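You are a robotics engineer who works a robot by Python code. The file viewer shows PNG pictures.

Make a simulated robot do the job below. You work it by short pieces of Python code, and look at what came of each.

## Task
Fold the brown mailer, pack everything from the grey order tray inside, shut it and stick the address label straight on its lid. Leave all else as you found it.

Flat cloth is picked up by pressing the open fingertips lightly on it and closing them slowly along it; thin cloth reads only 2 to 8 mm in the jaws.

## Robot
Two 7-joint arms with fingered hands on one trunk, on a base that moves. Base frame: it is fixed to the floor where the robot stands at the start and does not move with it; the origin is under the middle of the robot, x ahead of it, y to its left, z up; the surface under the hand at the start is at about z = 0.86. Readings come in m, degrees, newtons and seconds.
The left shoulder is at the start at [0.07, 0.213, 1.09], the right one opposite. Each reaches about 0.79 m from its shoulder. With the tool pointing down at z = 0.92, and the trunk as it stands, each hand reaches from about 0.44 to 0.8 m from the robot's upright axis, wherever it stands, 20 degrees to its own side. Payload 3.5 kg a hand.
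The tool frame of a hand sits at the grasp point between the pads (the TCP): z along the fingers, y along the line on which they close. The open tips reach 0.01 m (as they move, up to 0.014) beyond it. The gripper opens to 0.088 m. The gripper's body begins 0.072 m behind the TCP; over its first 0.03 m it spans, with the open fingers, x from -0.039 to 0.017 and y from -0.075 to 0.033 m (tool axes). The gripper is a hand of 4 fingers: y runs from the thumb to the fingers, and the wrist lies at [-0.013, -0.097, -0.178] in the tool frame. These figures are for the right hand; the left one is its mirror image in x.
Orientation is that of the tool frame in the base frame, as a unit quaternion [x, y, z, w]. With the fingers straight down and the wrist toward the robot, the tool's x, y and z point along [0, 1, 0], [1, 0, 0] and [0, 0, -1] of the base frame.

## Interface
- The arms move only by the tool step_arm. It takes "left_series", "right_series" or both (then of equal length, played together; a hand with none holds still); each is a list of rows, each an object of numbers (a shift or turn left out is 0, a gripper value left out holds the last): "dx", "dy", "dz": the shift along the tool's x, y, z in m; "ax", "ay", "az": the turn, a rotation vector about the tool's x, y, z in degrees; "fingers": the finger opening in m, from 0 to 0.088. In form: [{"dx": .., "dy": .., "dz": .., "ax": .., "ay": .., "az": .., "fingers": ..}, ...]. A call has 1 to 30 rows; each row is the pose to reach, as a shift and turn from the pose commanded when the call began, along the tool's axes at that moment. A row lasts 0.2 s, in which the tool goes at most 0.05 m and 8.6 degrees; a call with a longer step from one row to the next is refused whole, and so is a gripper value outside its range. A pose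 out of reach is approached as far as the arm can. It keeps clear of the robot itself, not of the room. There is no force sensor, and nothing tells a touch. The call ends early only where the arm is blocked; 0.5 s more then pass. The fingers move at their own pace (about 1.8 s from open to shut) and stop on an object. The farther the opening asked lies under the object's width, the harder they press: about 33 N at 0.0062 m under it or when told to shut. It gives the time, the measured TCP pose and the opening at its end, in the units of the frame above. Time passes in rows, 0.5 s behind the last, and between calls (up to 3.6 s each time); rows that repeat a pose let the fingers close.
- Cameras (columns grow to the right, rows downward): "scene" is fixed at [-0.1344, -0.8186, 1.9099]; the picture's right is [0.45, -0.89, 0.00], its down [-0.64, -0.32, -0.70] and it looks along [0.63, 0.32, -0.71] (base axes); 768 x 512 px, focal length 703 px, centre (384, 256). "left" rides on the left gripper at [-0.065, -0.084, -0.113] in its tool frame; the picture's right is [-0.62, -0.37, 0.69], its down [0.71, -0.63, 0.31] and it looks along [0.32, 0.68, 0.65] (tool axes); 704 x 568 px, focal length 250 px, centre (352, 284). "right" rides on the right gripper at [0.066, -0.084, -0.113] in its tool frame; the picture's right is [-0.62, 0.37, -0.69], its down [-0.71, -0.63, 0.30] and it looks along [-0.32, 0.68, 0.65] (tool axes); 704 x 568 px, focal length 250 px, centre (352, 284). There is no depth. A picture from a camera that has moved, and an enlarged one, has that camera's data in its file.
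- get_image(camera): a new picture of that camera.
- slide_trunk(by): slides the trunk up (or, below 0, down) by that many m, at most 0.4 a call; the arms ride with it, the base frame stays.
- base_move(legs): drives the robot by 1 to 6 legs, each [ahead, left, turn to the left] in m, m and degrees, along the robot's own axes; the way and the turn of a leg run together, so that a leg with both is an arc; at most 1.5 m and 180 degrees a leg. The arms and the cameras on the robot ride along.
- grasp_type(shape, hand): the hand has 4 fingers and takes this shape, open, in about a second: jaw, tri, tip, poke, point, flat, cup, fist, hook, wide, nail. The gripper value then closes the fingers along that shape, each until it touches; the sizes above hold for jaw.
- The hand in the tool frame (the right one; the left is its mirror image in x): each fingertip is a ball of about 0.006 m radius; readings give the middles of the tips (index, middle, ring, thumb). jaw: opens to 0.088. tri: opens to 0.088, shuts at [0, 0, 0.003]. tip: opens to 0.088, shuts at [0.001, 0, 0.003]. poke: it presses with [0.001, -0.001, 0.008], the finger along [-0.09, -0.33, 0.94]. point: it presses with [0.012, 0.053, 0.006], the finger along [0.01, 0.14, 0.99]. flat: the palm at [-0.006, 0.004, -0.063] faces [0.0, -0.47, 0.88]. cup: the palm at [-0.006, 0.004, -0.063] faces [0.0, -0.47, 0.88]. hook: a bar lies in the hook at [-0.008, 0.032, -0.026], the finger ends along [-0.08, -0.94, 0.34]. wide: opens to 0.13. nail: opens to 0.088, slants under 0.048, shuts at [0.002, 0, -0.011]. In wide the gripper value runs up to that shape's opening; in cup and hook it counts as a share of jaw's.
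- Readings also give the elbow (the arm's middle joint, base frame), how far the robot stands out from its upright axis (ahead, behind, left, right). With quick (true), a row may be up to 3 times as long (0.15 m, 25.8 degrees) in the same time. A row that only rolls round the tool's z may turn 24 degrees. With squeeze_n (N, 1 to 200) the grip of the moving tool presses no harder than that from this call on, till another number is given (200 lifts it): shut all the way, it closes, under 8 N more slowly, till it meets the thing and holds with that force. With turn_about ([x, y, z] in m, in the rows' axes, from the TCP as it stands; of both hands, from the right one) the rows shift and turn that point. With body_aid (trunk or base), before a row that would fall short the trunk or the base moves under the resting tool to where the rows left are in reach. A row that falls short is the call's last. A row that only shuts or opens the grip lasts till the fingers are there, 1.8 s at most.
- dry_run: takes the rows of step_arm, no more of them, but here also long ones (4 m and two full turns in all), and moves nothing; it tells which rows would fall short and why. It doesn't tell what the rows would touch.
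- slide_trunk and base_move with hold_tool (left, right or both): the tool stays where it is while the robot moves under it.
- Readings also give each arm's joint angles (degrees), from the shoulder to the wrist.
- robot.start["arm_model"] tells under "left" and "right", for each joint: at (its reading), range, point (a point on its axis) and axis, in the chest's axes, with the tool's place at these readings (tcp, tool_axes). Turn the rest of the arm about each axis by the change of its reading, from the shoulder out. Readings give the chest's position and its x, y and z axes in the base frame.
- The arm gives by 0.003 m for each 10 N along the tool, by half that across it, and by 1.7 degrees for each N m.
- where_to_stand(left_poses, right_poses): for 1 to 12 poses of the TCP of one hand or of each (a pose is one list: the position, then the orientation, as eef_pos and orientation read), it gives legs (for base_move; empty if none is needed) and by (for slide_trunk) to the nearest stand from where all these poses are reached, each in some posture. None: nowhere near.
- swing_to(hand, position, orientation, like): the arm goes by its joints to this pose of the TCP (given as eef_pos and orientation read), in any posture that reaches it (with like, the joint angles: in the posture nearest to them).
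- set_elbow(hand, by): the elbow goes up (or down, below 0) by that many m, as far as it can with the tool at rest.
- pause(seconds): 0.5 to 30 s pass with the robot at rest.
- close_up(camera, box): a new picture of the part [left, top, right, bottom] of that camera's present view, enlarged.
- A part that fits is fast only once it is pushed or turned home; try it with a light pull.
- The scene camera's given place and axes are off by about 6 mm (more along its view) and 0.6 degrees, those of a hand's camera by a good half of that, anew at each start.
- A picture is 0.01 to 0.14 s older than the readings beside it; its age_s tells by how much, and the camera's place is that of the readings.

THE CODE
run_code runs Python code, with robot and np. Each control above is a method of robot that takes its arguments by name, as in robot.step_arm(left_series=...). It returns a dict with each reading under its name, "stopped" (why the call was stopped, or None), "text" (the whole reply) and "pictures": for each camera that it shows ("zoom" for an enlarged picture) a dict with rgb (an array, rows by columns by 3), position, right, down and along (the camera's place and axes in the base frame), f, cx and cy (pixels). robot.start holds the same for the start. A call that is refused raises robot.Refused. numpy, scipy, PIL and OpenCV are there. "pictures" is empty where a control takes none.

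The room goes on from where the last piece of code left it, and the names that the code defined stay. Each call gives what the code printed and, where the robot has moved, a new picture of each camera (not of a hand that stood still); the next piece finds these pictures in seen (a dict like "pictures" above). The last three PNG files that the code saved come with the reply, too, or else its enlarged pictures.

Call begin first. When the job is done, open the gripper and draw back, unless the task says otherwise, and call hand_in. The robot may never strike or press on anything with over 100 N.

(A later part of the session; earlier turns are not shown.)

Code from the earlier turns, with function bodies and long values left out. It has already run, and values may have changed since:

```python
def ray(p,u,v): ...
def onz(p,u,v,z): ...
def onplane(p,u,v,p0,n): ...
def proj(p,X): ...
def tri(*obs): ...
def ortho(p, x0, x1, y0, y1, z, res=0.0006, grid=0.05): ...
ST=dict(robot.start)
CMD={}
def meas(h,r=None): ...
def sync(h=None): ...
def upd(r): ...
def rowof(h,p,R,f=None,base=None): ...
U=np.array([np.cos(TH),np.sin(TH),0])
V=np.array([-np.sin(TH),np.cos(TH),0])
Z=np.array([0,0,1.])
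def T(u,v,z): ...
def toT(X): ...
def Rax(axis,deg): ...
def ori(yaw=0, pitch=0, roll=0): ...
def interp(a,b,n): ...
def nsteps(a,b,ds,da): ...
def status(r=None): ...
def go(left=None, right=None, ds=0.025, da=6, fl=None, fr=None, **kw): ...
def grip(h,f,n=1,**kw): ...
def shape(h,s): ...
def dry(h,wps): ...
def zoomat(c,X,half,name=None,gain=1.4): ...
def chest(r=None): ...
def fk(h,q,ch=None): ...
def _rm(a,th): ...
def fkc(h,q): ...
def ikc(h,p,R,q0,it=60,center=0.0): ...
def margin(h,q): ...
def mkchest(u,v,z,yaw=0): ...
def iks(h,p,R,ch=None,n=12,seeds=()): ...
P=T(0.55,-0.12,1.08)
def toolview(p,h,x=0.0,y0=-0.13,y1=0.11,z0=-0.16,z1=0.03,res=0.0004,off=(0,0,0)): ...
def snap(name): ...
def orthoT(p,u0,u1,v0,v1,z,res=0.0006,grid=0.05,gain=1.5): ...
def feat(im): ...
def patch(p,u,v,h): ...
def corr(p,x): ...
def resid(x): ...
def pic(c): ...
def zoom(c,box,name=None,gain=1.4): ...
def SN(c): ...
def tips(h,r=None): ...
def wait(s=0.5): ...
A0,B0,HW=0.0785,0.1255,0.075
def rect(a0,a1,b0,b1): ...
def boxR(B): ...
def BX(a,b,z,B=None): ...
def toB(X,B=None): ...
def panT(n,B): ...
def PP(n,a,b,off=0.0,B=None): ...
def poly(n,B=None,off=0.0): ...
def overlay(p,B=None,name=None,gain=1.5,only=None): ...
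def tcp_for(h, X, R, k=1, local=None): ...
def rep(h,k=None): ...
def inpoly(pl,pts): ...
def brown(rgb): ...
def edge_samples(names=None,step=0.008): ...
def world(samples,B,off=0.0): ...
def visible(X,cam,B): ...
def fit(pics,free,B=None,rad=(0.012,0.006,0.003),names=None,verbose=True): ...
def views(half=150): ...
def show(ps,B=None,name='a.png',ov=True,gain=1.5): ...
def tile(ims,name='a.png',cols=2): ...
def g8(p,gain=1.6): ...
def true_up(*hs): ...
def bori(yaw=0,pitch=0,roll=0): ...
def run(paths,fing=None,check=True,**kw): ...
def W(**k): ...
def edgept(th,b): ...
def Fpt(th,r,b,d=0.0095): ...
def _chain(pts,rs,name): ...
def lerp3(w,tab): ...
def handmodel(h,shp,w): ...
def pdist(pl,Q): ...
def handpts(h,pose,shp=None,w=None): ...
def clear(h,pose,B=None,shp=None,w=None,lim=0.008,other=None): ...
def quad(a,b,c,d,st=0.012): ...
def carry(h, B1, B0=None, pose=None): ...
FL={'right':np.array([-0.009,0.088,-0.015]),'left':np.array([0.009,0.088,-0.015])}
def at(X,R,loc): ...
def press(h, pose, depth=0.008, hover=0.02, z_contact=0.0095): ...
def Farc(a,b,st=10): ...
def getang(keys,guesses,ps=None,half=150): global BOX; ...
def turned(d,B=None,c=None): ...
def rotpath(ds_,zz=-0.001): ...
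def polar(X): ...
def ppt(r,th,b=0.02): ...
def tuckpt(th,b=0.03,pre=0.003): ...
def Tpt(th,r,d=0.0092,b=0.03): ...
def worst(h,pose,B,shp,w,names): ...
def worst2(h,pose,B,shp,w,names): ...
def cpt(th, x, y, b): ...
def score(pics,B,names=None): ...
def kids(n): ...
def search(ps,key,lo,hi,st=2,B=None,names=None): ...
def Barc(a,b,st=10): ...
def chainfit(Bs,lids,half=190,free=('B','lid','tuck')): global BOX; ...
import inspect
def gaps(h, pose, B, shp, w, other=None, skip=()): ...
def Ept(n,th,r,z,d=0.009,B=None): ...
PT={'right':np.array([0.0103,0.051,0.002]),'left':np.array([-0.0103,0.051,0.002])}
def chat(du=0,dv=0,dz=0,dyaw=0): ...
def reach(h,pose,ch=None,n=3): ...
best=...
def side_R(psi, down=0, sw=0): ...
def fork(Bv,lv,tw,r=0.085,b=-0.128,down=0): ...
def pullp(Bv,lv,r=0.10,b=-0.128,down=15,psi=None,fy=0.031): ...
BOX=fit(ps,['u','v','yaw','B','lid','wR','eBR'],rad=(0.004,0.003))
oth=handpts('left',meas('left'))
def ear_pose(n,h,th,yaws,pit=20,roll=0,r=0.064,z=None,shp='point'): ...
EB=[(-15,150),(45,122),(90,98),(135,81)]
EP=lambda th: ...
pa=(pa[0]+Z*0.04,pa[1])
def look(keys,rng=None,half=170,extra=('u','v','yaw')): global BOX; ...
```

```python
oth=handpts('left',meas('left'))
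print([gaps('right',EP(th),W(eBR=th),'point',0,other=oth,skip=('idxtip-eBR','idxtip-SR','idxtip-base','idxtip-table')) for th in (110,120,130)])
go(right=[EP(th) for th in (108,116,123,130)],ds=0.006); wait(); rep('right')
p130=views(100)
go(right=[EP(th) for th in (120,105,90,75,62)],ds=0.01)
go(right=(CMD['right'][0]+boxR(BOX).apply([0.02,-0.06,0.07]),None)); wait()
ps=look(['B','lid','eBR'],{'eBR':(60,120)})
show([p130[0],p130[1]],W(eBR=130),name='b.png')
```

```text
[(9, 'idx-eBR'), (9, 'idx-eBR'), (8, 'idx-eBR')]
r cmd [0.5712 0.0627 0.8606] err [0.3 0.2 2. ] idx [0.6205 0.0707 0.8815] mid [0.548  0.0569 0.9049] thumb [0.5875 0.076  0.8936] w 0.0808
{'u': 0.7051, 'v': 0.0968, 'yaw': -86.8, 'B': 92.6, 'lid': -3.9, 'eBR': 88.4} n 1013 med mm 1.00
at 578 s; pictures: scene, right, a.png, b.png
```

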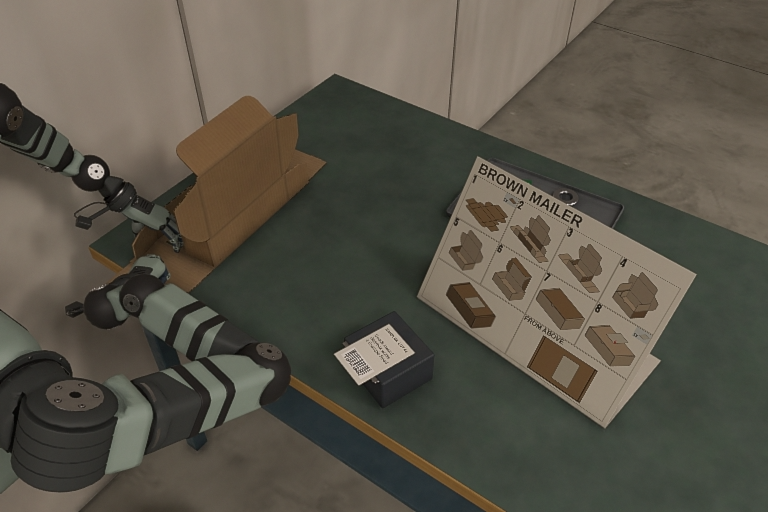

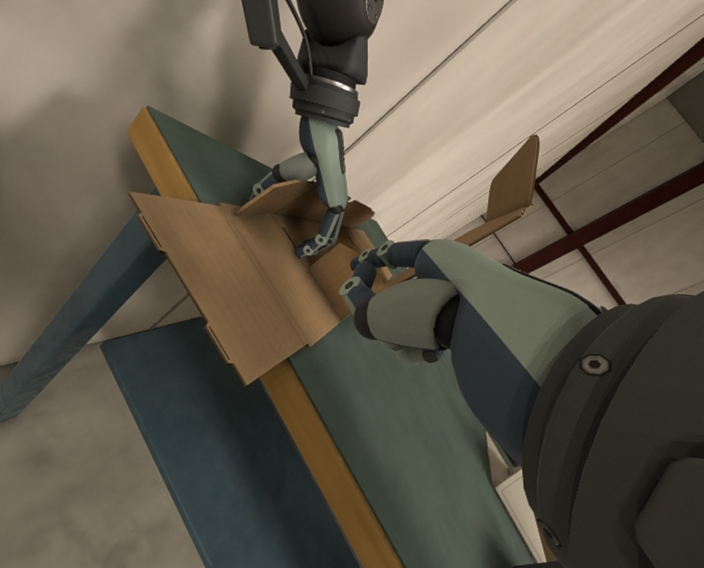

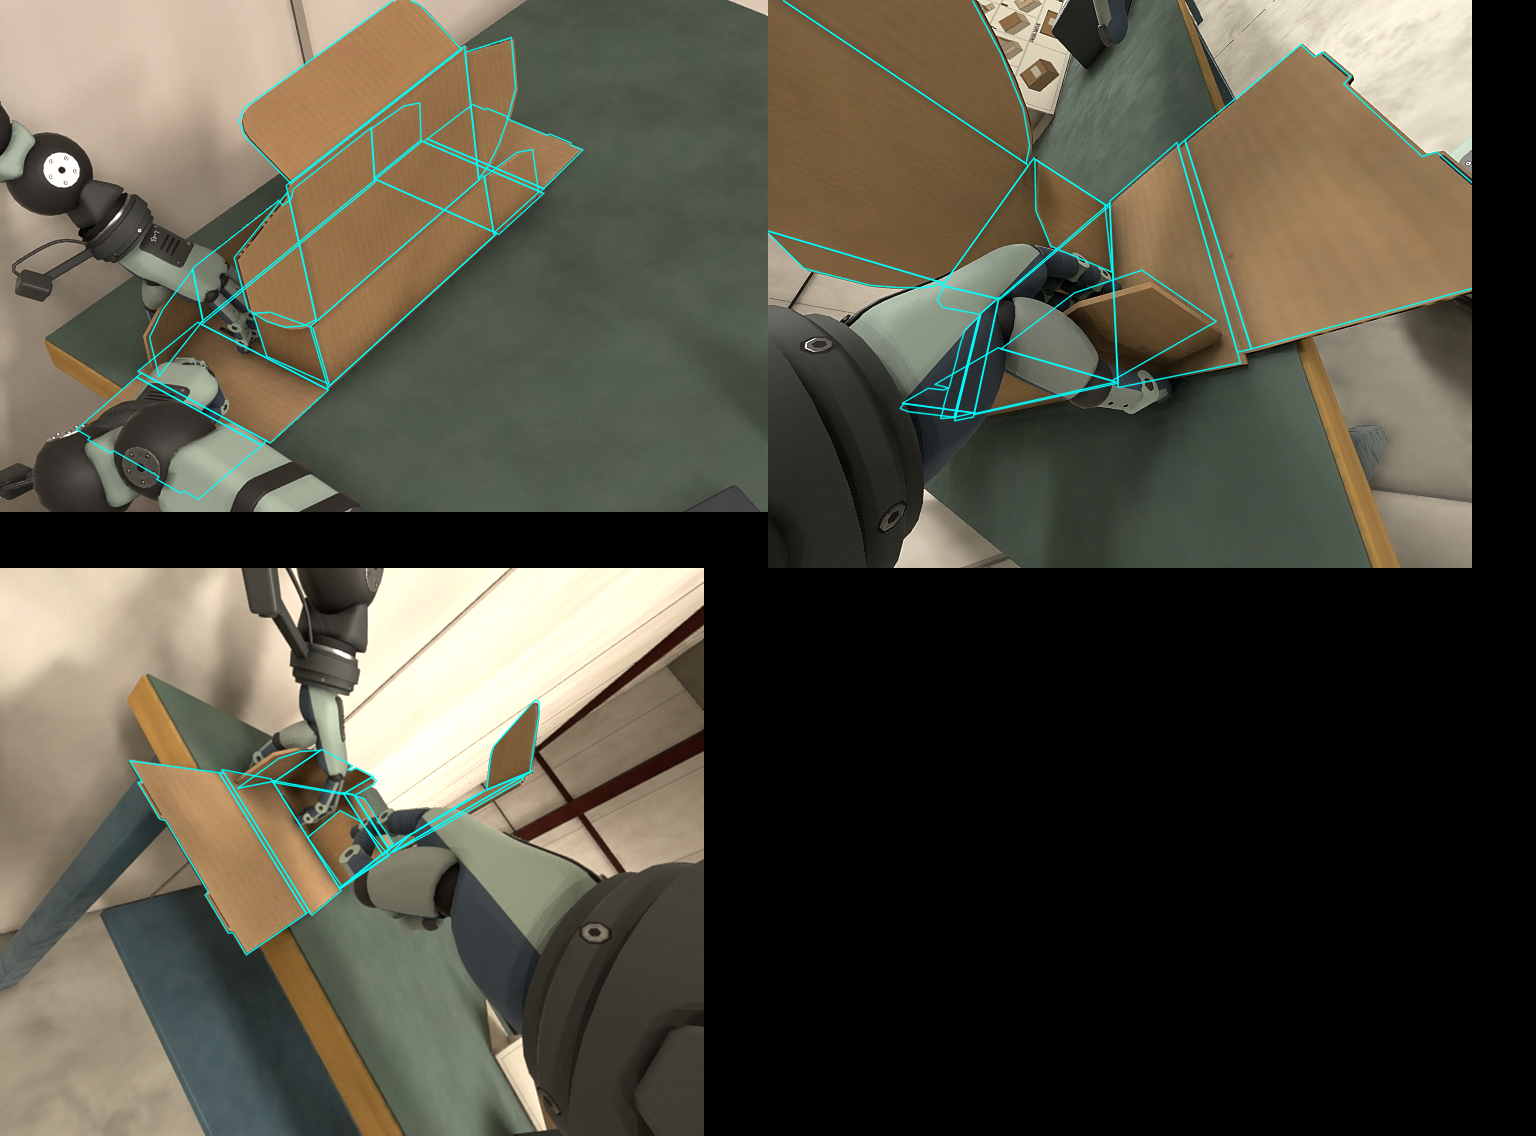

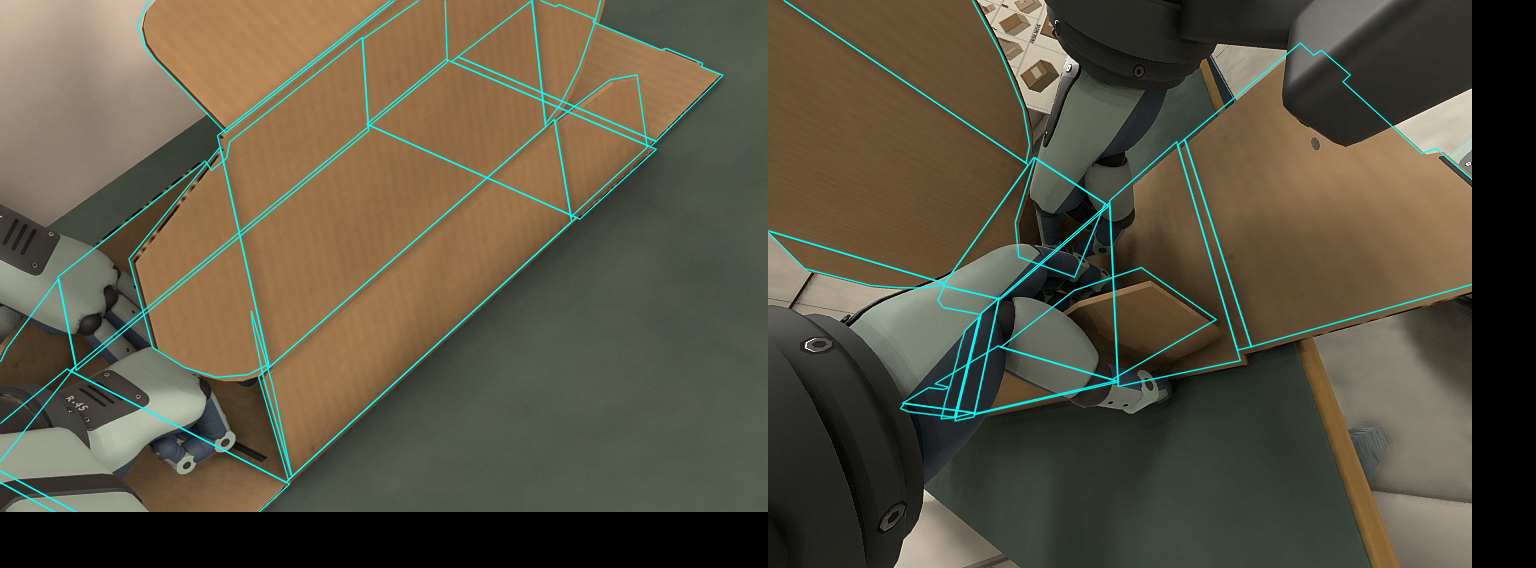

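```python
BOX.update(F=90,eFR=3)
for yaw in (170,160,150):
  for a,b in ((0.045,-0.19),(0.03,-0.19)):
    hp=at(BX(a,b,0.006),bori(yaw),np.array([-0.009,0.037,0.003]))
    print(yaw,a,b,reach('right',hp),clear('right',hp,BOX,'jaw',0.06,lim=0.012))
hp=at(BX(0.045,-0.19,0.006),bori(165),np.array([-0.009,0.037,0.003])); oth=handpts('right',hp,'jaw',0.06)
sk=('idxtip-eFR','idxtip-SR','idxtip-base','idxtip-table','idxtip-spR','idxtip-IR')
for EF in ([(-20,55),(20,62),(90,82),(135,100)],[(-20,65),(20,68),(90,82),(135,97)]):
    for th in (-20,0,20,45,70,90,110,130):
        p=ear_pose('eFR','left',th,EF,20); c=clear('left',p,W(eFR=max(th,0)),'point',0,lim=0.03,other=oth)
        print(th,reach('left',p),{k:v for k,v in c.items() if k not in sk and (v<8 or 'WALL' in k or 'HAND' in k)})
```

```text
170 0.045 -0.19 (31, [0.41, -0.33, 1.18]) {'palm-wR': 8, 'ringtip-SR': 3, 'midtip-SR': 0, 'mid-SR': 12, 'idxtip-SR': 1, 'midtip-spR': 6, 'idxtip-spR': 0, 'midtip-IR': 11, 'idxtip-IR': 1, 'ringtip-table': 6, 'thumbtip-table': 4, 'midtip-table': 3, 'idxtip-table': 3}
170 0.03 -0.19 (29, [0.41, -0.31, 1.18]) {'palm-wR': 4, 'ringtip-SR': 3, 'midtip-SR': 0, 'mid-SR': 12, 'idxtip-SR': 1, 'midtip-spR': 6, 'idxtip-spR': 0, 'midtip-IR': 11, 'idxtip-IR': 1, 'ringtip-table': 6, 'thumbtip-table': 4, 'midtip-table': 3, 'idxtip-table': 3}
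160 0.045 -0.19 (33, [0.4, -0.33, 1.17]) {'ringtip-SR': 3, 'midtip-SR': 0, 'mid-SR': 12, 'idxtip-SR': 1, 'midtip-spR': 6, 'idxtip-spR': 0, 'midtip-IR': 11, 'idxtip-IR': 1, 'ringtip-table': 6, 'thumbtip-table': 4, 'midtip-table': 3, 'idxtip-table': 3}
160 0.03 -0.19 (30, [0.4, -0.32, 1.16]) {'palm-wR': 11, 'ringtip-SR': 3, 'midtip-SR': 0, 'mid-SR': 12, 'idxtip-SR': 1, 'midtip-spR': 6, 'idxtip-spR': 0, 'midtip-IR': 11, 'idxtip-IR': 1, 'ringtip-table': 6, 'thumbtip-table': 4, 'midtip-table': 3, 'idxtip-table': 3}
150 0.045 -0.19 (33, [0.4, -0.33, 1.15]) {'ringtip-SR': 3, 'midtip-SR': 0, 'mid-SR': 12, 'idxtip-SR': 1, 'midtip-spR': 6, 'idxtip-spR': 0, 'midtip-IR': 11, 'idxtip-IR': 1, 'ringtip-table': 6, 'thumbtip-table': 4, 'midtip-table': 3, 'idxtip-table': 3}
150 0.03 -0.19 (30, [0.4, -0.32, 1.15]) {'ringtip-SR': 3, 'midtip-SR': 0, 'mid-SR': 12, 'idxtip-SR': 1, 'midtip-spR': 6, 'idxtip-spR': 0, 'thumbtip-IR': 9, 'midtip-IR': 11, 'idxtip-IR': 1, 'ringtip-table': 6, 'thumbtip-table': 4, 'midtip-table': 3, 'idxtip-table': 3}
-20 (34, [0.15, 0.41, 1.17]) {'wrist-WALL': -18, 'flange-WALL': 20}
0 (30, [0.28, 0.35, 1.25]) {'idx-eFR': 5, 'wrist-WALL': 14}
20 (26, [0.29, 0.34, 1.25]) {'idx-eFR': 7}
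45 (22, [0.32, 0.32, 1.24]) {}
70 (22, [0.35, 0.28, 1.25]) {}
90 (23, [0.37, 0.24, 1.27]) {}
110 (26, [0.39, 0.14, 1.29]) {'thumbbase-HAND': 24, 'thumb-HAND': 29}
130 (31, [0.39, 0.16, 1.27]) {'thumbtip-eBR': 4, 'thumb-eBR': 3, 'cam-HAND': 5, 'thumbbase-HAND': 28}
-20 (30, [0.28, 0.36, 1.25]) {'wrist-WALL': 12}
0 (25, [0.28, 0.35, 1.24]) {'idx-eFR': 4}
20 (22, [0.29, 0.35, 1.24]) {'idx-eFR': 6}
45 (20, [0.32, 0.32, 1.24]) {}
70 (22, [0.39, 0.18, 1.26]) {}
90 (23, [0.37, 0.24, 1.27]) {}
110 (26, [0.31, 0.34, 1.18]) {'thumbbase-HAND': 26}
130 (30, [0.38, 0.23, 1.26]) {'thumbtip-eBR': 6, 'thumb-eBR': 5, 'cam-HAND': 12}
at 578 s; pictures: none, as the robot has not moved
```

```python
go(left=(meas('left')[0]+Z*0.035,None),ds=0.012); wait(); sync('left')
go(right=(CMD['right'][0]+boxR(BOX).apply([0.12,-0.0,0.02]),bori(150,10)))
r=upd(robot.base_move(legs=[[0.06,0,0]],hold_tool='both')); print(r['stopped'],r['robot x, y, heading']); sync()
ps=look(['B','lid','F','eFR','eBR'],{'F':(80,100),'eFR':(-6,21)})
pF=(BX(-A0-0.0015,-0.02,0.035),bori(5))
print(reach('left',pF),dry('left',[pF]),clear('left',pF,BOX,'jaw',0.05,lim=0.02)); status()
```

```text
None [0.0841, -0.1134, -8.1]
{'u': 0.7049, 'v': 0.0977, 'yaw': -86.5, 'B': 90.7, 'lid': -1.3, 'F': 91.0, 'eFR': -0.0, 'eBR': 88.6} n 849 med mm 1.04
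(38, [0.44, 0.24, 1.21]) every row is in reach {'ringtip-F': 19}
L T [0.5654 0.1407 0.915 ] err [0. 0. 0.] deg 0.0 w 0.0589 q [124.1, 12.5, -24.8, 105.7, -53.1, -8.1, -72.7] elb [0.42 0.19 1.34]
R T [ 0.461  -0.1082  0.9522] err [0. 0. 0.] deg 0.0 w 0.0001 q [63.7, 42.9, 111.4, 135.7, 58.7, 27.5, -79.1] elb [ 0.39 -0.49  1.11]
at 585 s; pictures: scene, right, left, a.png
```

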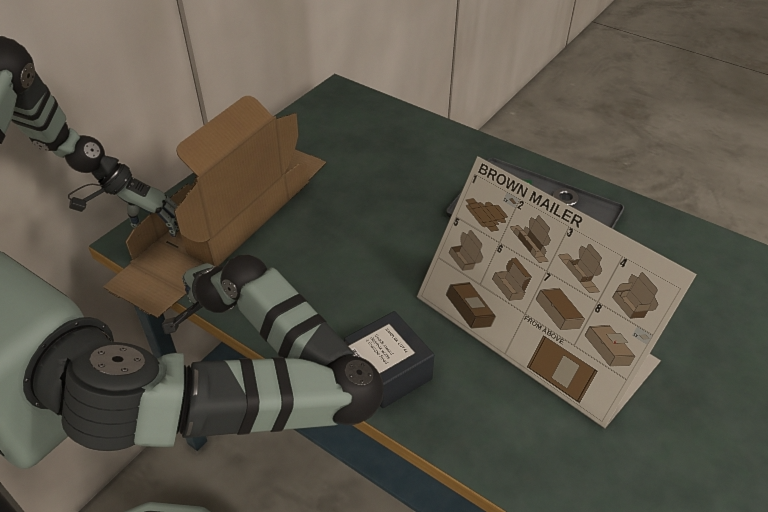

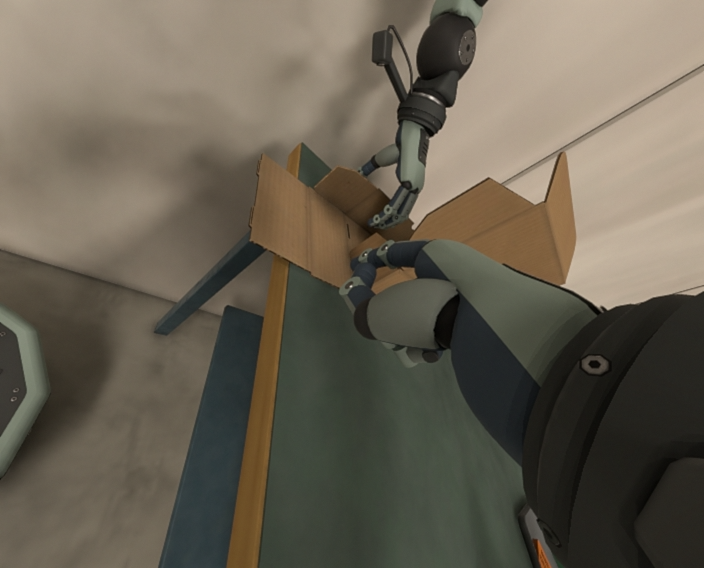

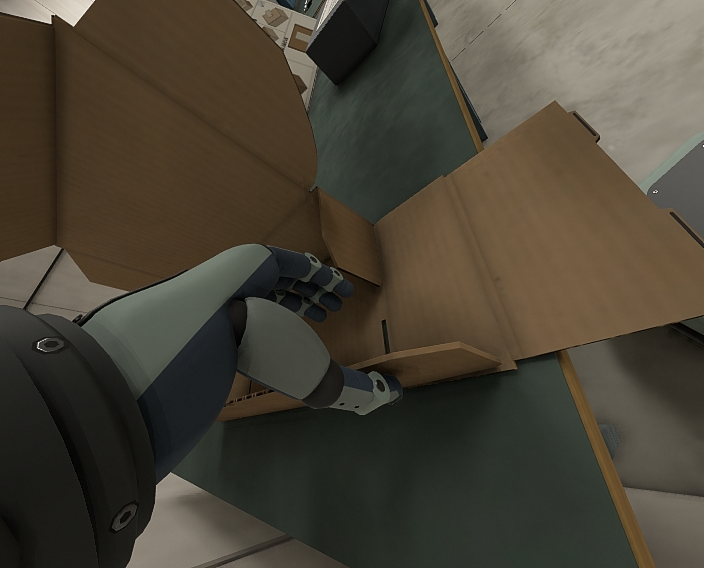

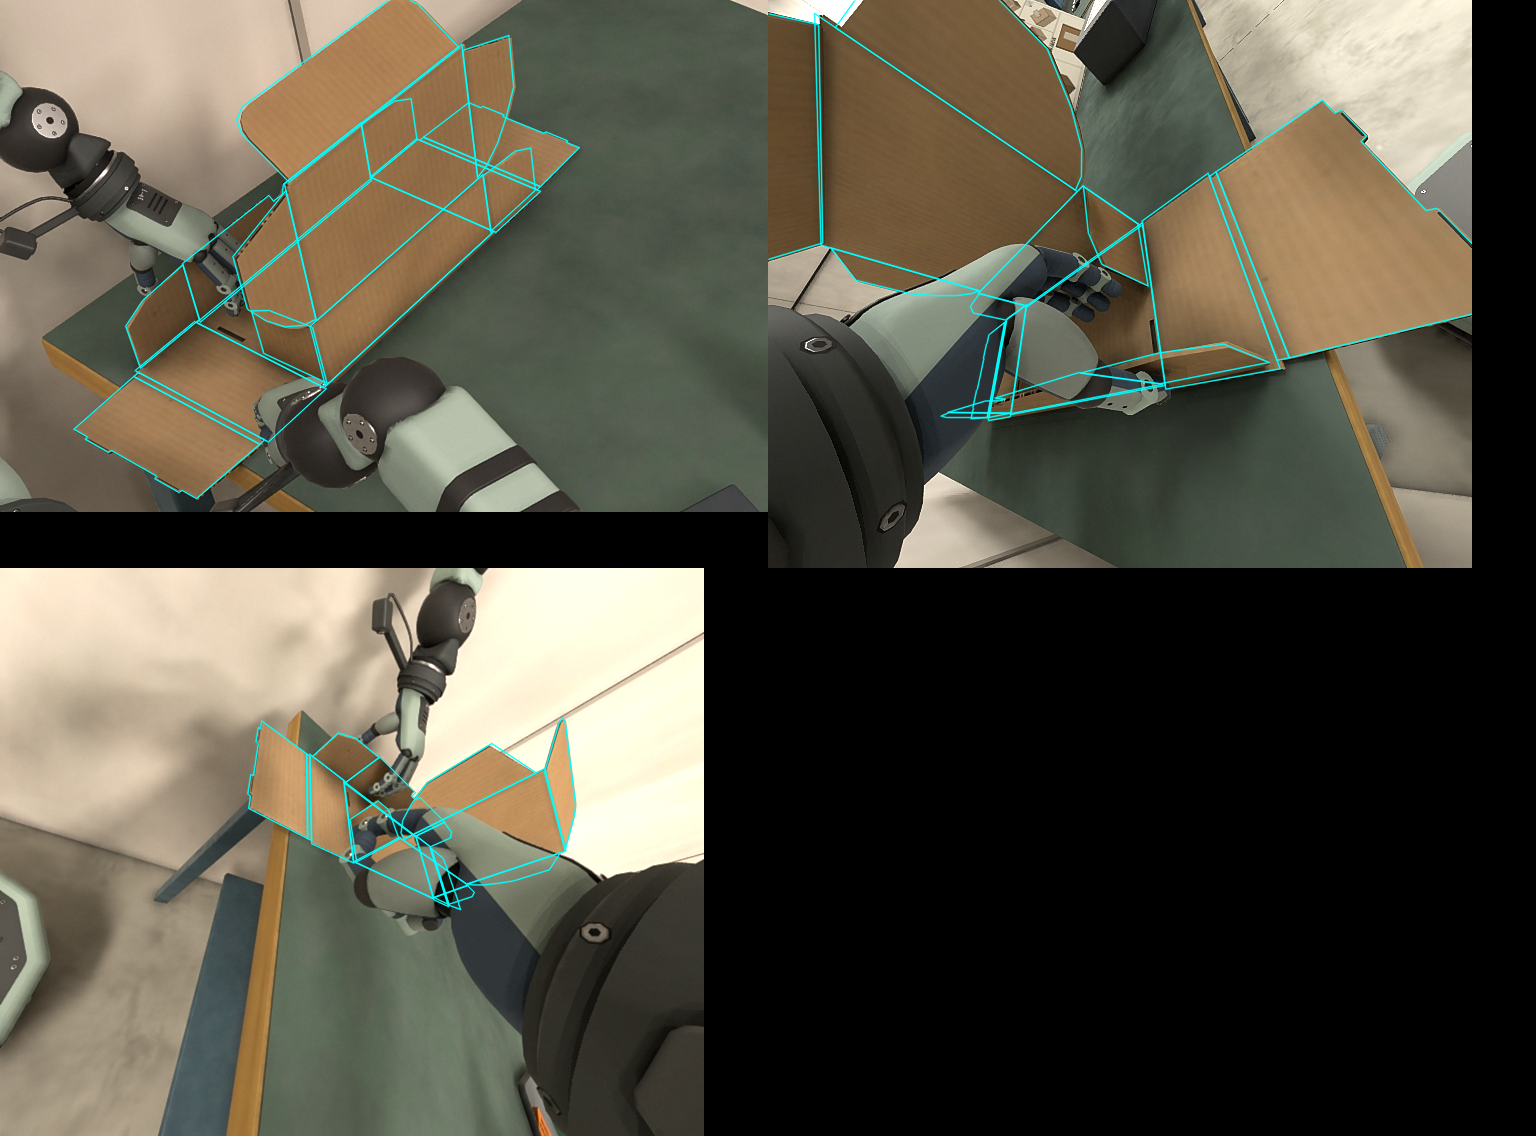

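```python
upd(robot.set_elbow(hand='right',by=0.12)); sync()
pF=(BX(-A0-0.0015,-0.012,0.035),bori(2))
go(left=[(pF[0]+Z*0.02,pF[1]),pF],right=(CMD['right'][0]-V*0.13+Z*0.03,None)); true_up('left')
grip('left',0.0,squeeze_n=20); wait()
print(ST['left_gripper_width'],tips('left').round(3))
go(left=(CMD['left'][0]-V*0.13+Z*0.001,None),ds=0.012); wait()
grip('left',0.06,squeeze_n=200); BOX['v']-=0.13
ps=views(170)
best=max((score(ps,W(yaw=y,u=BOX['u']+du,v=BOX['v']+dv)),y,du,dv) for y in range(-96,-77,3) for du in (-0.005,0,0.005) for dv in (-0.005,0,0.005,0.01)); print(best)
BOX.update(yaw=best[1],u=BOX['u']+best[2],v=BOX['v']+best[3])
ps=look(['B','lid','F','eFR','eBR']); status()
```

```text
!! stopped in row 7 (left hand): the arm was blocked; the commanded pose is now the measured one ['stopped in row 7 (left hand): the arm was blocked; the commanded pose is now the measured one']
Traceback (most recent call last):
  File "code100", line 3, in <module>
    go(left=[(pF[0]+Z*0.02,pF[1]),pF],right=(CMD['right'][0]-V*0.13+Z*0.03,None)); true_up('left')
    ~~^^^^^^^^^^^^^^^^^^^^^^^^^^^^^^^^^^^^^^^^^^^^^^^^^^^^^^^^^^^^^^^^^^^^^^^^^^^
  File "code8", line 48, in go
    return run(paths,fing={'left':fl,'right':fr},**kw)
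  File "code28", line 9, in run
    return _run(paths,fing,**kw)
  File "code8", line 32, in run
    raise RuntimeError('stopped')
RuntimeError: stopped
at 588 s; pictures: scene, right, left
```

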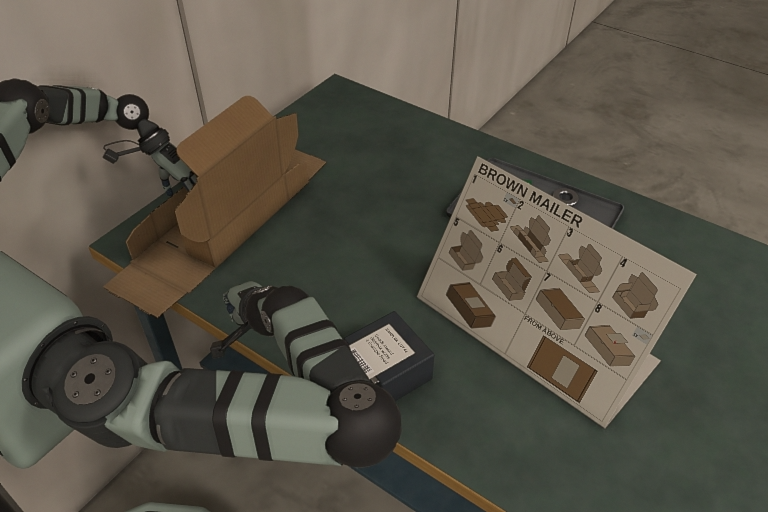

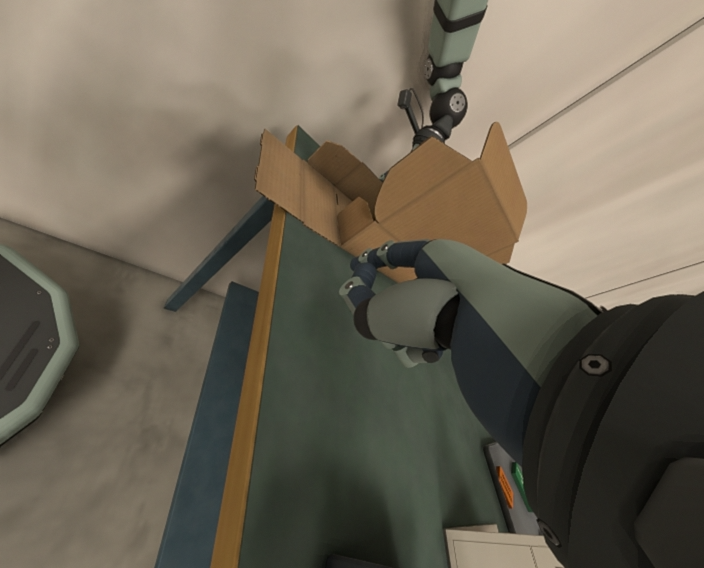

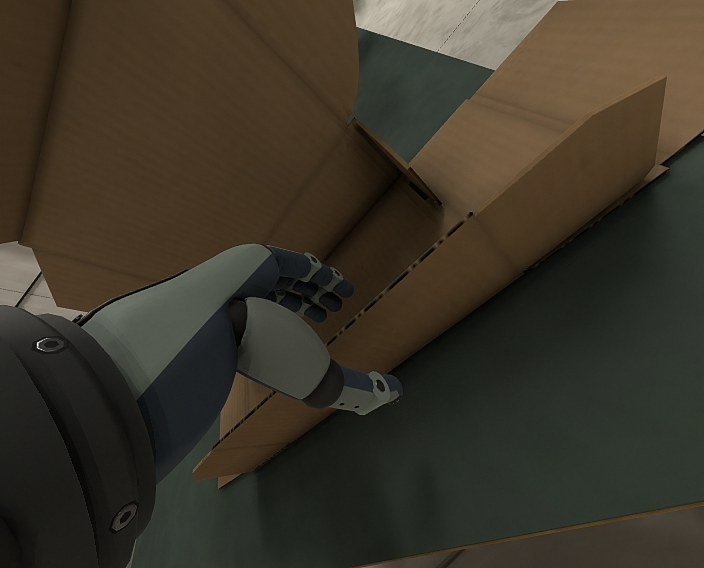

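```python
status(); print(ST['text'][:1800]); print(toT(np.array(ST['chest position'])))
```

```text
L T [0.6686 0.1689 0.9176] err [0. 0. 0.] deg 0.0 w 0.0589 q [104.1, 22.4, -8.2, 52.8, -59.0, -43.8, -59.9] elb [0.44 0.23 1.24]
R T [ 0.4605 -0.2167  0.9762] err [0. 0. 0.] deg 0.0 w 0.0001 q [105.8, 69.8, 65.4, 140.8, 32.7, 7.1, -88.7] elb [ 0.3  -0.58  1.23]
clock: 587.9
left_eef_pos: [0.6863, 0.067, 0.9176]
left_orientation: [1.0, 0.004, -0.004, 0.0]
left_gripper_width: 0.0589
left_shape: jaw
left_fingertips: [[-0.005, 0.0368, 0.0033], [0.0089, 0.0359, 0.0029], [0.0222, 0.0373, 0.0002], [0.0012, -0.0365, 0.0027]]
left_joint angles: [104.1, 22.4, -8.2, 52.8, -59.0, -43.8, -59.9]
left_elbow: [0.4715, 0.1616, 1.2445]
right_eef_pos: [0.4229, -0.2831, 0.9762]
right_orientation: [0.301, 0.95, 0.082, 0.022]
right_gripper_width: 0.0001
right_shape: point
right_fingertips: [[0.0108, 0.0534, 0.0001], [-0.0076, -0.0057, -0.0478], [-0.0217, -0.0073, -0.0523], [0.0141, 0.0256, -0.0232]]
right_joint angles: [105.8, 69.8, 65.4, 140.8, 32.7, 7.1, -88.7]
right_elbow: [0.2064, -0.619, 1.2271]
left joints allow a turn about the tool's z of: [40.0, -230.0]
right joints allow a turn about the tool's z of: [10.0, -130.0]
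trunk travel left (down, up): [-0.768, 0.072]
robot x, y, heading: [0.0839, -0.1134, -8.1]
stands out: [0.618, 0.265, 0.466, 0.546]
chest position: [0.0897, -0.1157, 1.2058]
chest axes: [[0.9889, -0.1485, -0.0035], [0.1485, 0.9889, 0.0004], [0.0035, -0.0009, 1.0]]
stopped in row 7 (left hand): the arm was blocked; the commanded pose is now the measured one
[ 0.106  -0.101   1.2058]
at 588 s; pictures: none, as the robot has not moved
```

```python
p=pic('scene')
for uv in ((481,129),(545,65),(612,1)): print(toT(onz(p,uv,0.0)).round(3))
P=fk('left',np.array(ST['left_joint angles']))[2]; print(toT(P).round(3))
z1=zoom('scene',[0,40,220,220],'z.png'); pr=pic('right'); z2=zoom('right',[340,0,560,180],'z.png')
tile([np.clip(z1['rgb']*1.5,0,255).astype(np.uint8),np.clip(z2['rgb']*1.5,0,255).astype(np.uint8)],'a.png')
```

```text
Traceback (most recent call last):
  File "code102", line 2, in <module>
    for uv in ((481,129),(545,65),(612,1)): print(toT(onz(p,uv,0.0)).round(3))
                                                      ~~~^^^^^^^^^^
TypeError: onz() missing 1 required positional argument: 'z'
at 588 s; pictures: none, as the robot has not moved
```

```python
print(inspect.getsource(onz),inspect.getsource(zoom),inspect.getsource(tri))
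for uv in ((481,129),(545,65),(612,1)): print(toT(onz(p,*uv,0.0)).round(3))
P=fk('left',np.array(ST['left_joint angles']))[2]; print(toT(P).round(3))
z1=zoom('scene',[0,40,220,220],'z.png'); pr=pic('right'); z2=zoom('right',[340,0,560,180],'z.png')
tile([np.clip(z1['rgb']*1.5,0,255).astype(np.uint8),np.clip(z2['rgb']*1.5,0,255).astype(np.uint8)],'a.png')
```

```text
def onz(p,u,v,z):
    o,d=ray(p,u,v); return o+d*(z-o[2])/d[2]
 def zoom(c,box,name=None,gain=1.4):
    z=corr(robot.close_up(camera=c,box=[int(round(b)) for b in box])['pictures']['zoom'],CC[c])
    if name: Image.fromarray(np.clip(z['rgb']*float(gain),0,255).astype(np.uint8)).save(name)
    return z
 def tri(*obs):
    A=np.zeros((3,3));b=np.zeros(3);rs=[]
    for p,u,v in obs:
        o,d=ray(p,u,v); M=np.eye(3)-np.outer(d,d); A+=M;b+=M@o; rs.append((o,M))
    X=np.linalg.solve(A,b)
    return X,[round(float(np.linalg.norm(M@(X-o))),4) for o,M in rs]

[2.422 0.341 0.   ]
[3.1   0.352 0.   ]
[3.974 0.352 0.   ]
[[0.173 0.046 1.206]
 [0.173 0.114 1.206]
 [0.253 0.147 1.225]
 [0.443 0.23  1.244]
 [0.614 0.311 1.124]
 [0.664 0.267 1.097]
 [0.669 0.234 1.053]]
at 588 s; pictures: z.png, a.png
```

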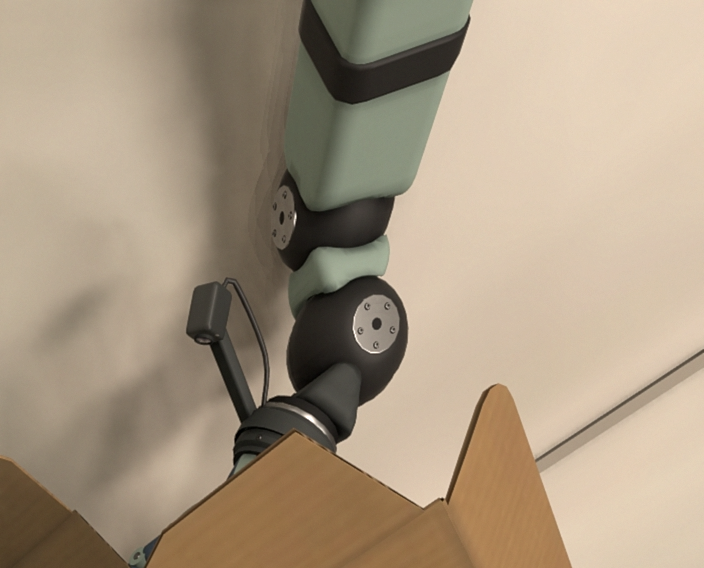

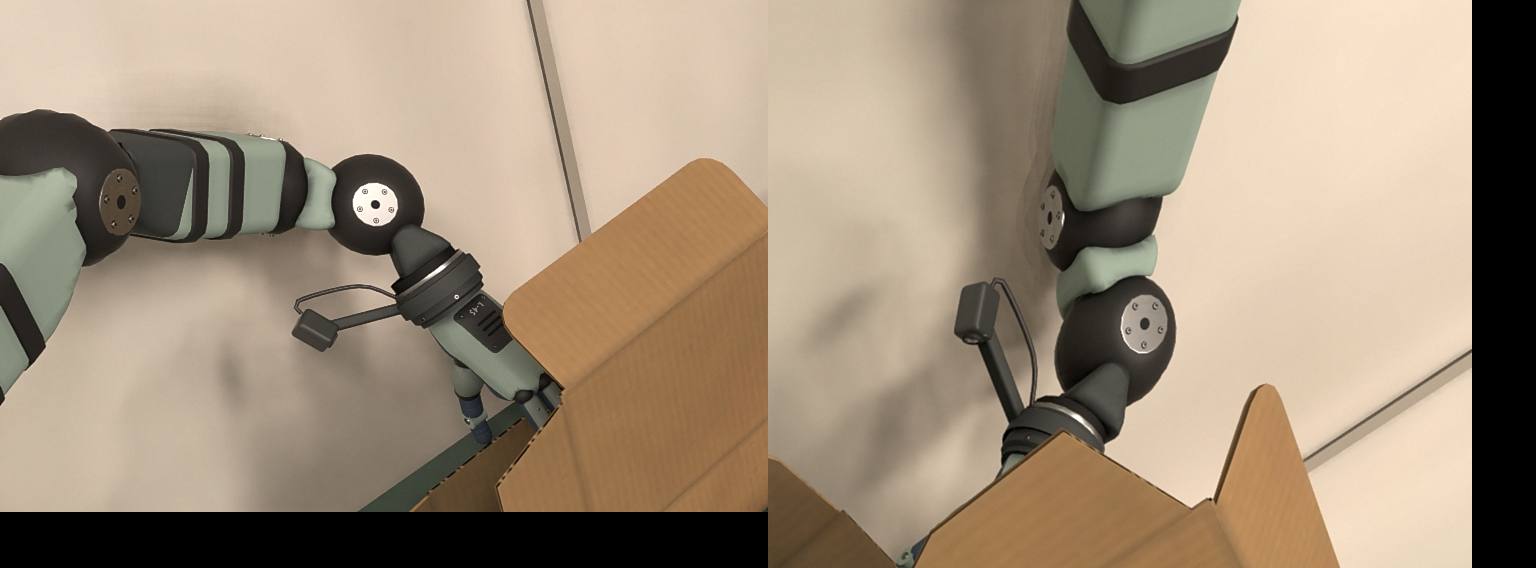

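```python
def armv(h='left'):
    P=toT(fk(h,np.array(ST[h+'_joint angles']))[2]); return P[3].round(3),P[4].round(3)
p,R=CMD['left']
go(left=(p-U*0.005,bori(6,-13)),ds=0.01,da=3); wait(); print(armv(),ST['stands out'])
pF=(BX(-A0-0.0015,-0.02,0.035),bori(3,-13))
print(robot.dry_run(left_series=[rowof('left',*pF)]))
```

```text
(array([0.452, 0.175, 1.285]), array([0.616, 0.261, 1.16 ])) [0.612, 0.265, 0.407, 0.547]
{'stopped': None, 'text': 'every row is in reach\nleft fingertips at the last pose, as now bent (base frame): [[0.691, 0.039, 0.888], [0.705, 0.038, 0.888], [0.719, 0.036, 0.891], [0.699, 0.11, 0.906]]', 'every row is in reach': '', 'left fingertips at the last pose, as now bent (base frame)': [[0.691, 0.039, 0.888], [0.705, 0.038, 0.888], [0.719, 0.036, 0.891], [0.699, 0.11, 0.906]], 'pictures': {}}
at 590 s; pictures: scene, left
```

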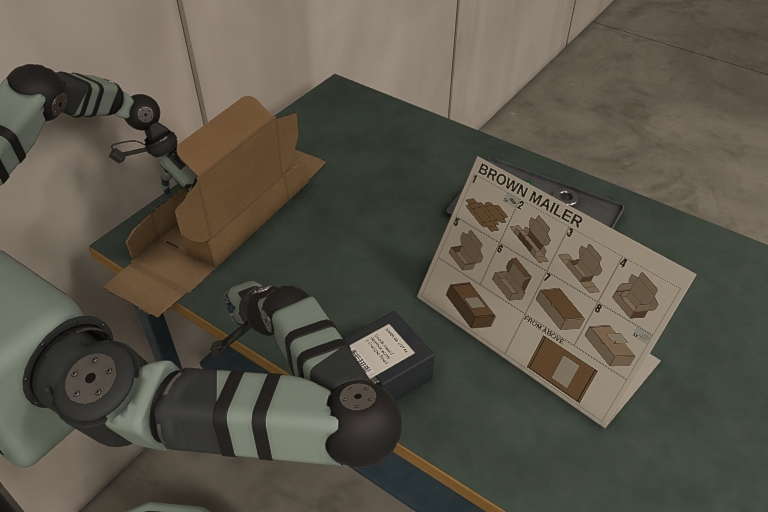

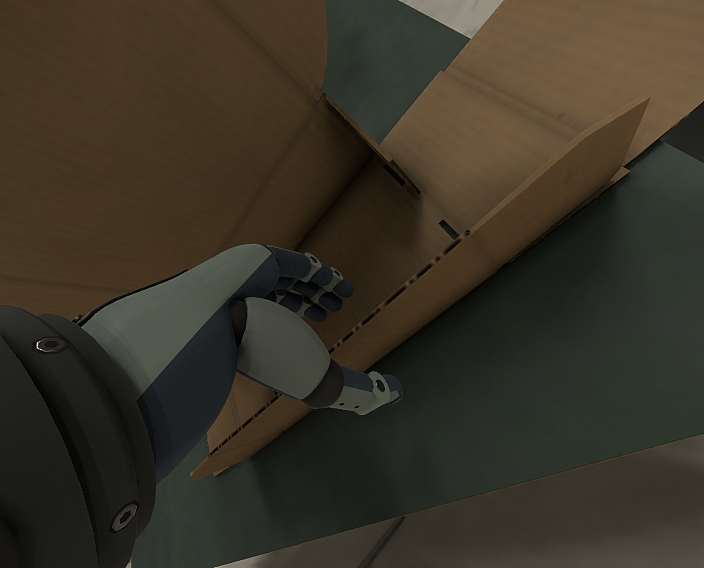

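```python
print(clear('left',pF,BOX,'jaw',0.06,lim=0.02),clear('left',pF,BOX,'jaw',0.003,lim=0.01))
go(left=pF,ds=0.008); wait(); print(armv(),ST['stands out'])
grip('left',0.0,squeeze_n=15); wait()
print(ST['left_gripper_width'],tips('left').round(3))
go(left=(CMD['left'][0]-V*0.13+Z*0.001,None),ds=0.012); wait()
grip('left',0.06,squeeze_n=200); BOX['v']-=0.13
def refind(dy=9,d=0.01,half=170):
    ps=views(half)
    best=max((score(ps,W(yaw=BOX['yaw']+y,u=BOX['u']+du,v=BOX['v']+dv)),y,du,dv) for y in np.arange(-dy,dy+.1,3) for du in np.arange(-d,d+1e-4,0.005) for dv in np.arange(-d,d+1e-4,0.005)); print(best)
    BOX.update(yaw=BOX['yaw']+best[1],u=BOX['u']+best[2],v=BOX['v']+best[3])
refind(); ps=look(['B','lid','F','eFR','eBR']); status()
```

```text
{'midtip-base': 18, 'idxtip-base': 18, 'thumbbase-F': 15, 'thumb-F': 20} {'thumbtip-F': 2, 'midtip-F': -4, 'ring-F': 7, 'thumbbase-F': 5, 'thumb-F': 6, 'ringtip-F': -4, 'mid-F': 7, 'idxtip-F': -4, 'idx-F': 2}
(array([0.456, 0.193, 1.246]), array([0.633, 0.272, 1.134])) [0.632, 0.265, 0.419, 0.546]
0.0016 [[0.673 0.173 0.896]
 [0.686 0.172 0.896]
 [0.699 0.174 0.897]
 [0.675 0.183 0.899]]
(329.2, np.float64(9.0), np.float64(0.01), np.float64(0.01))
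{'u': 0.7189, 'v': -0.0206, 'yaw': -75.7, 'B': 90.0, 'lid': -0.1, 'F': 89.4, 'eFR': -0.6, 'eBR': 87.4} n 874 med mm 0.96
L T [0.6795 0.0448 0.8993] err [-0.6 -1.5  0.2] deg 0.3 w 0.0614 q [107.5, -2.1, -12.6, 60.8, -46.3, -34.1, -54.2] elb [0.46 0.11 1.27]
R T [ 0.4595 -0.2162  0.9767] err [-1.   0.4  0.5] deg 0.1 w 0.0001 q [105.8, 69.9, 65.5, 141.0, 32.7, 7.2, -88.7] elb [ 0.3  -0.58  1.23]
at 601 s; pictures: scene, left, a.png
```

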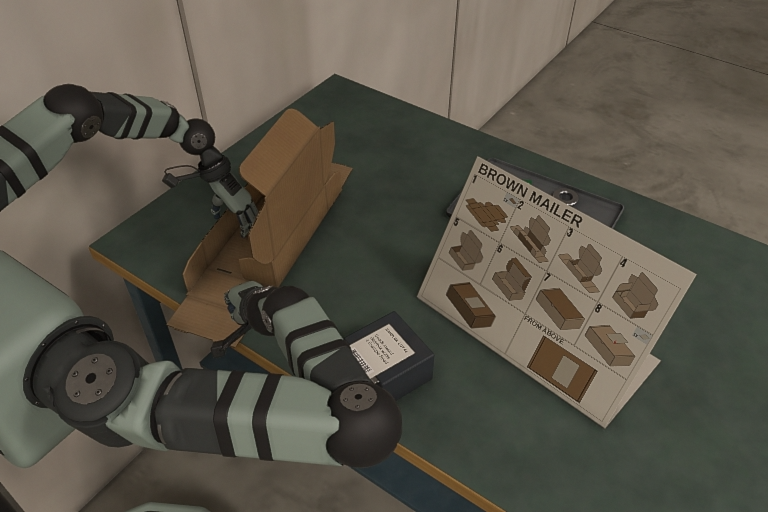

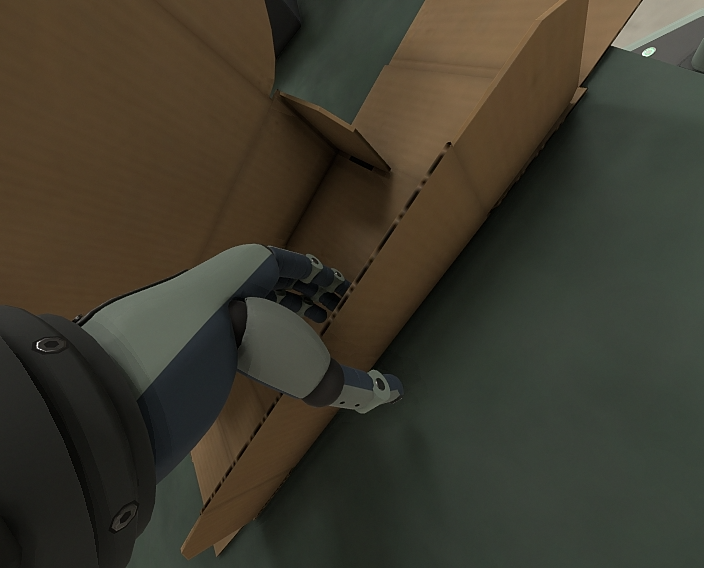

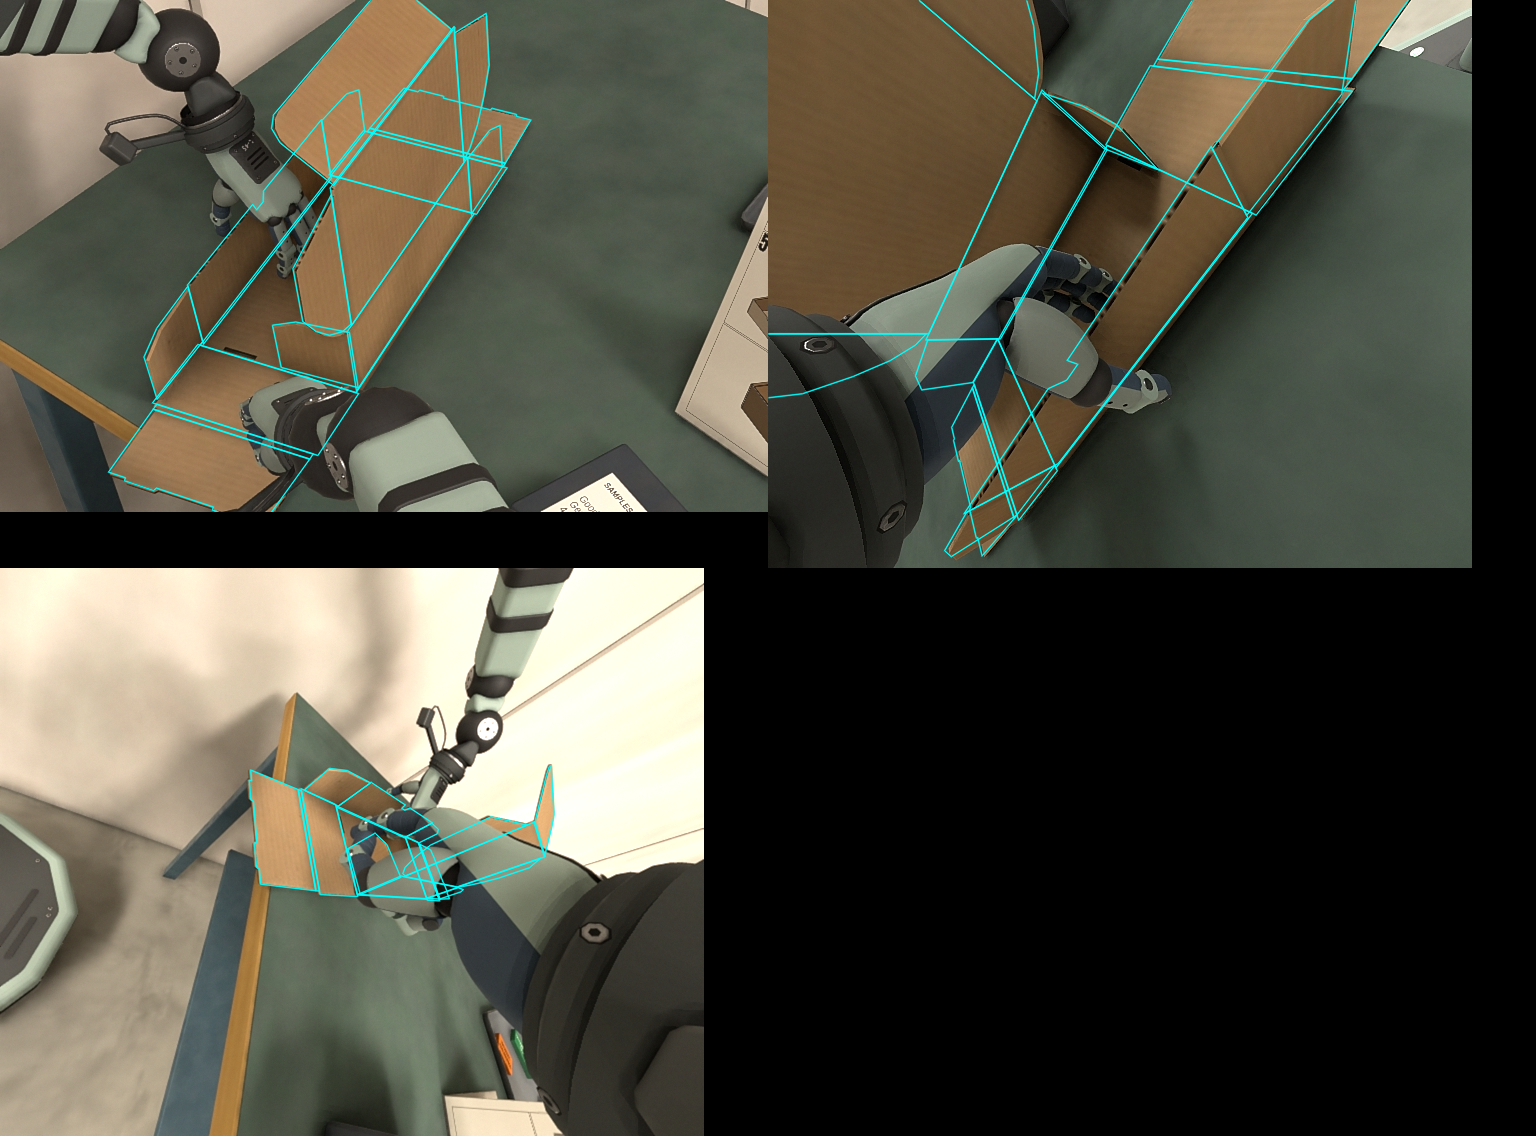

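```python
def holdF(b,yaw=15,a=-0.036,pit=0): return at(BX(a,b,0.006),bori(yaw,pit),np.array([0.009,0.037,0.003]))
hp=holdF(0.015,12); print(reach('left',hp),clear('left',hp,BOX,'jaw',0.06,lim=0.012))
oth=handpts('left',hp,'jaw',0.06)
for EF in ([(-20,75),(20,80),(90,100),(135,118)],[(-20,85),(20,88),(90,105),(135,118)],[(-20,65),(20,75),(90,100),(135,112)]):
    for th in (-15,0,20,45,70,90,110,130):
        p=ear_pose('eFR','right',th,EF,22); c=clear('right',p,W(eFR=max(th,0)),'point',0,lim=0.03,other=oth)
        print(th,reach('right',p),{k:v for k,v in c.items() if k not in sk and (v<8 or 'HAND' in k)})
```

```text
(33, [0.46, 0.16, 1.25]) {'ringtip-base': 3, 'midtip-base': 0, 'mid-base': 12, 'idxtip-base': 0, 'palm-F': 6, 'thumbbase-F': 6, 'ringtip-table': 6, 'thumbtip-table': 4, 'midtip-table': 3, 'idxtip-table': 3}
-15 (8, [0.41, -0.26, 1.03]) {}
0 (9, [0.41, -0.28, 1.04]) {'idx-eFR': 1}
20 (12, [0.43, -0.31, 1.05]) {'idx-eFR': 4}
45 (22, [0.45, -0.35, 1.09]) {'idx-eFR': 7}
70 (27, [0.45, -0.37, 1.11]) {}
90 (29, [0.45, -0.4, 1.12]) {}
110 (33, [0.44, -0.42, 1.13]) {'ring-eBR': -4, 'mid-eBR': 5, 'idx-eBR': 4}
130 (40, [0.44, -0.42, 1.14]) {'midtip-eBR': -2, 'ring-eBR': -6, 'palm-eBR': -4, 'ringtip-eBR': -6, 'mid-eBR': -6, 'idx-eBR': 3}
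-15 (16, [0.42, -0.29, 1.05]) {}
0 (17, [0.43, -0.31, 1.06]) {'idx-eFR': 0}
20 (19, [0.44, -0.33, 1.08]) {'idx-eFR': 3}
45 (25, [0.46, -0.35, 1.13]) {'idx-eFR': 6}
70 (26, [0.45, -0.39, 1.13]) {}
90 (29, [0.44, -0.42, 1.13]) {}
110 (34, [0.44, -0.42, 1.13]) {'ring-eBR': -6, 'mid-eBR': 4, 'idx-eBR': 2}
130 (40, [0.44, -0.42, 1.14]) {'midtip-eBR': -2, 'ring-eBR': -6, 'palm-eBR': -4, 'ringtip-eBR': -6, 'mid-eBR': -6, 'idx-eBR': 3}
-15 (2, [0.39, -0.24, 1.02]) {}
0 (3, [0.4, -0.26, 1.03]) {'idx-eFR': 3}
20 (7, [0.42, -0.3, 1.04]) {'idx-eFR': 5}
45 (19, [0.44, -0.34, 1.07]) {'idx-eFR': 7}
70 (27, [0.45, -0.37, 1.12]) {}
90 (29, [0.45, -0.4, 1.12]) {}
110 (33, [0.44, -0.41, 1.13]) {'ring-eBR': -2, 'mid-eBR': 7, 'idx-eBR': 5}
130 (38, [0.45, -0.41, 1.14]) {'midtip-eBR': 2, 'ring-eBR': -6, 'palm-eBR': -4, 'ringtip-eBR': -4, 'mid-eBR': -6, 'idx-eBR': 5}
at 601 s; pictures: none, as the robot has not moved
```

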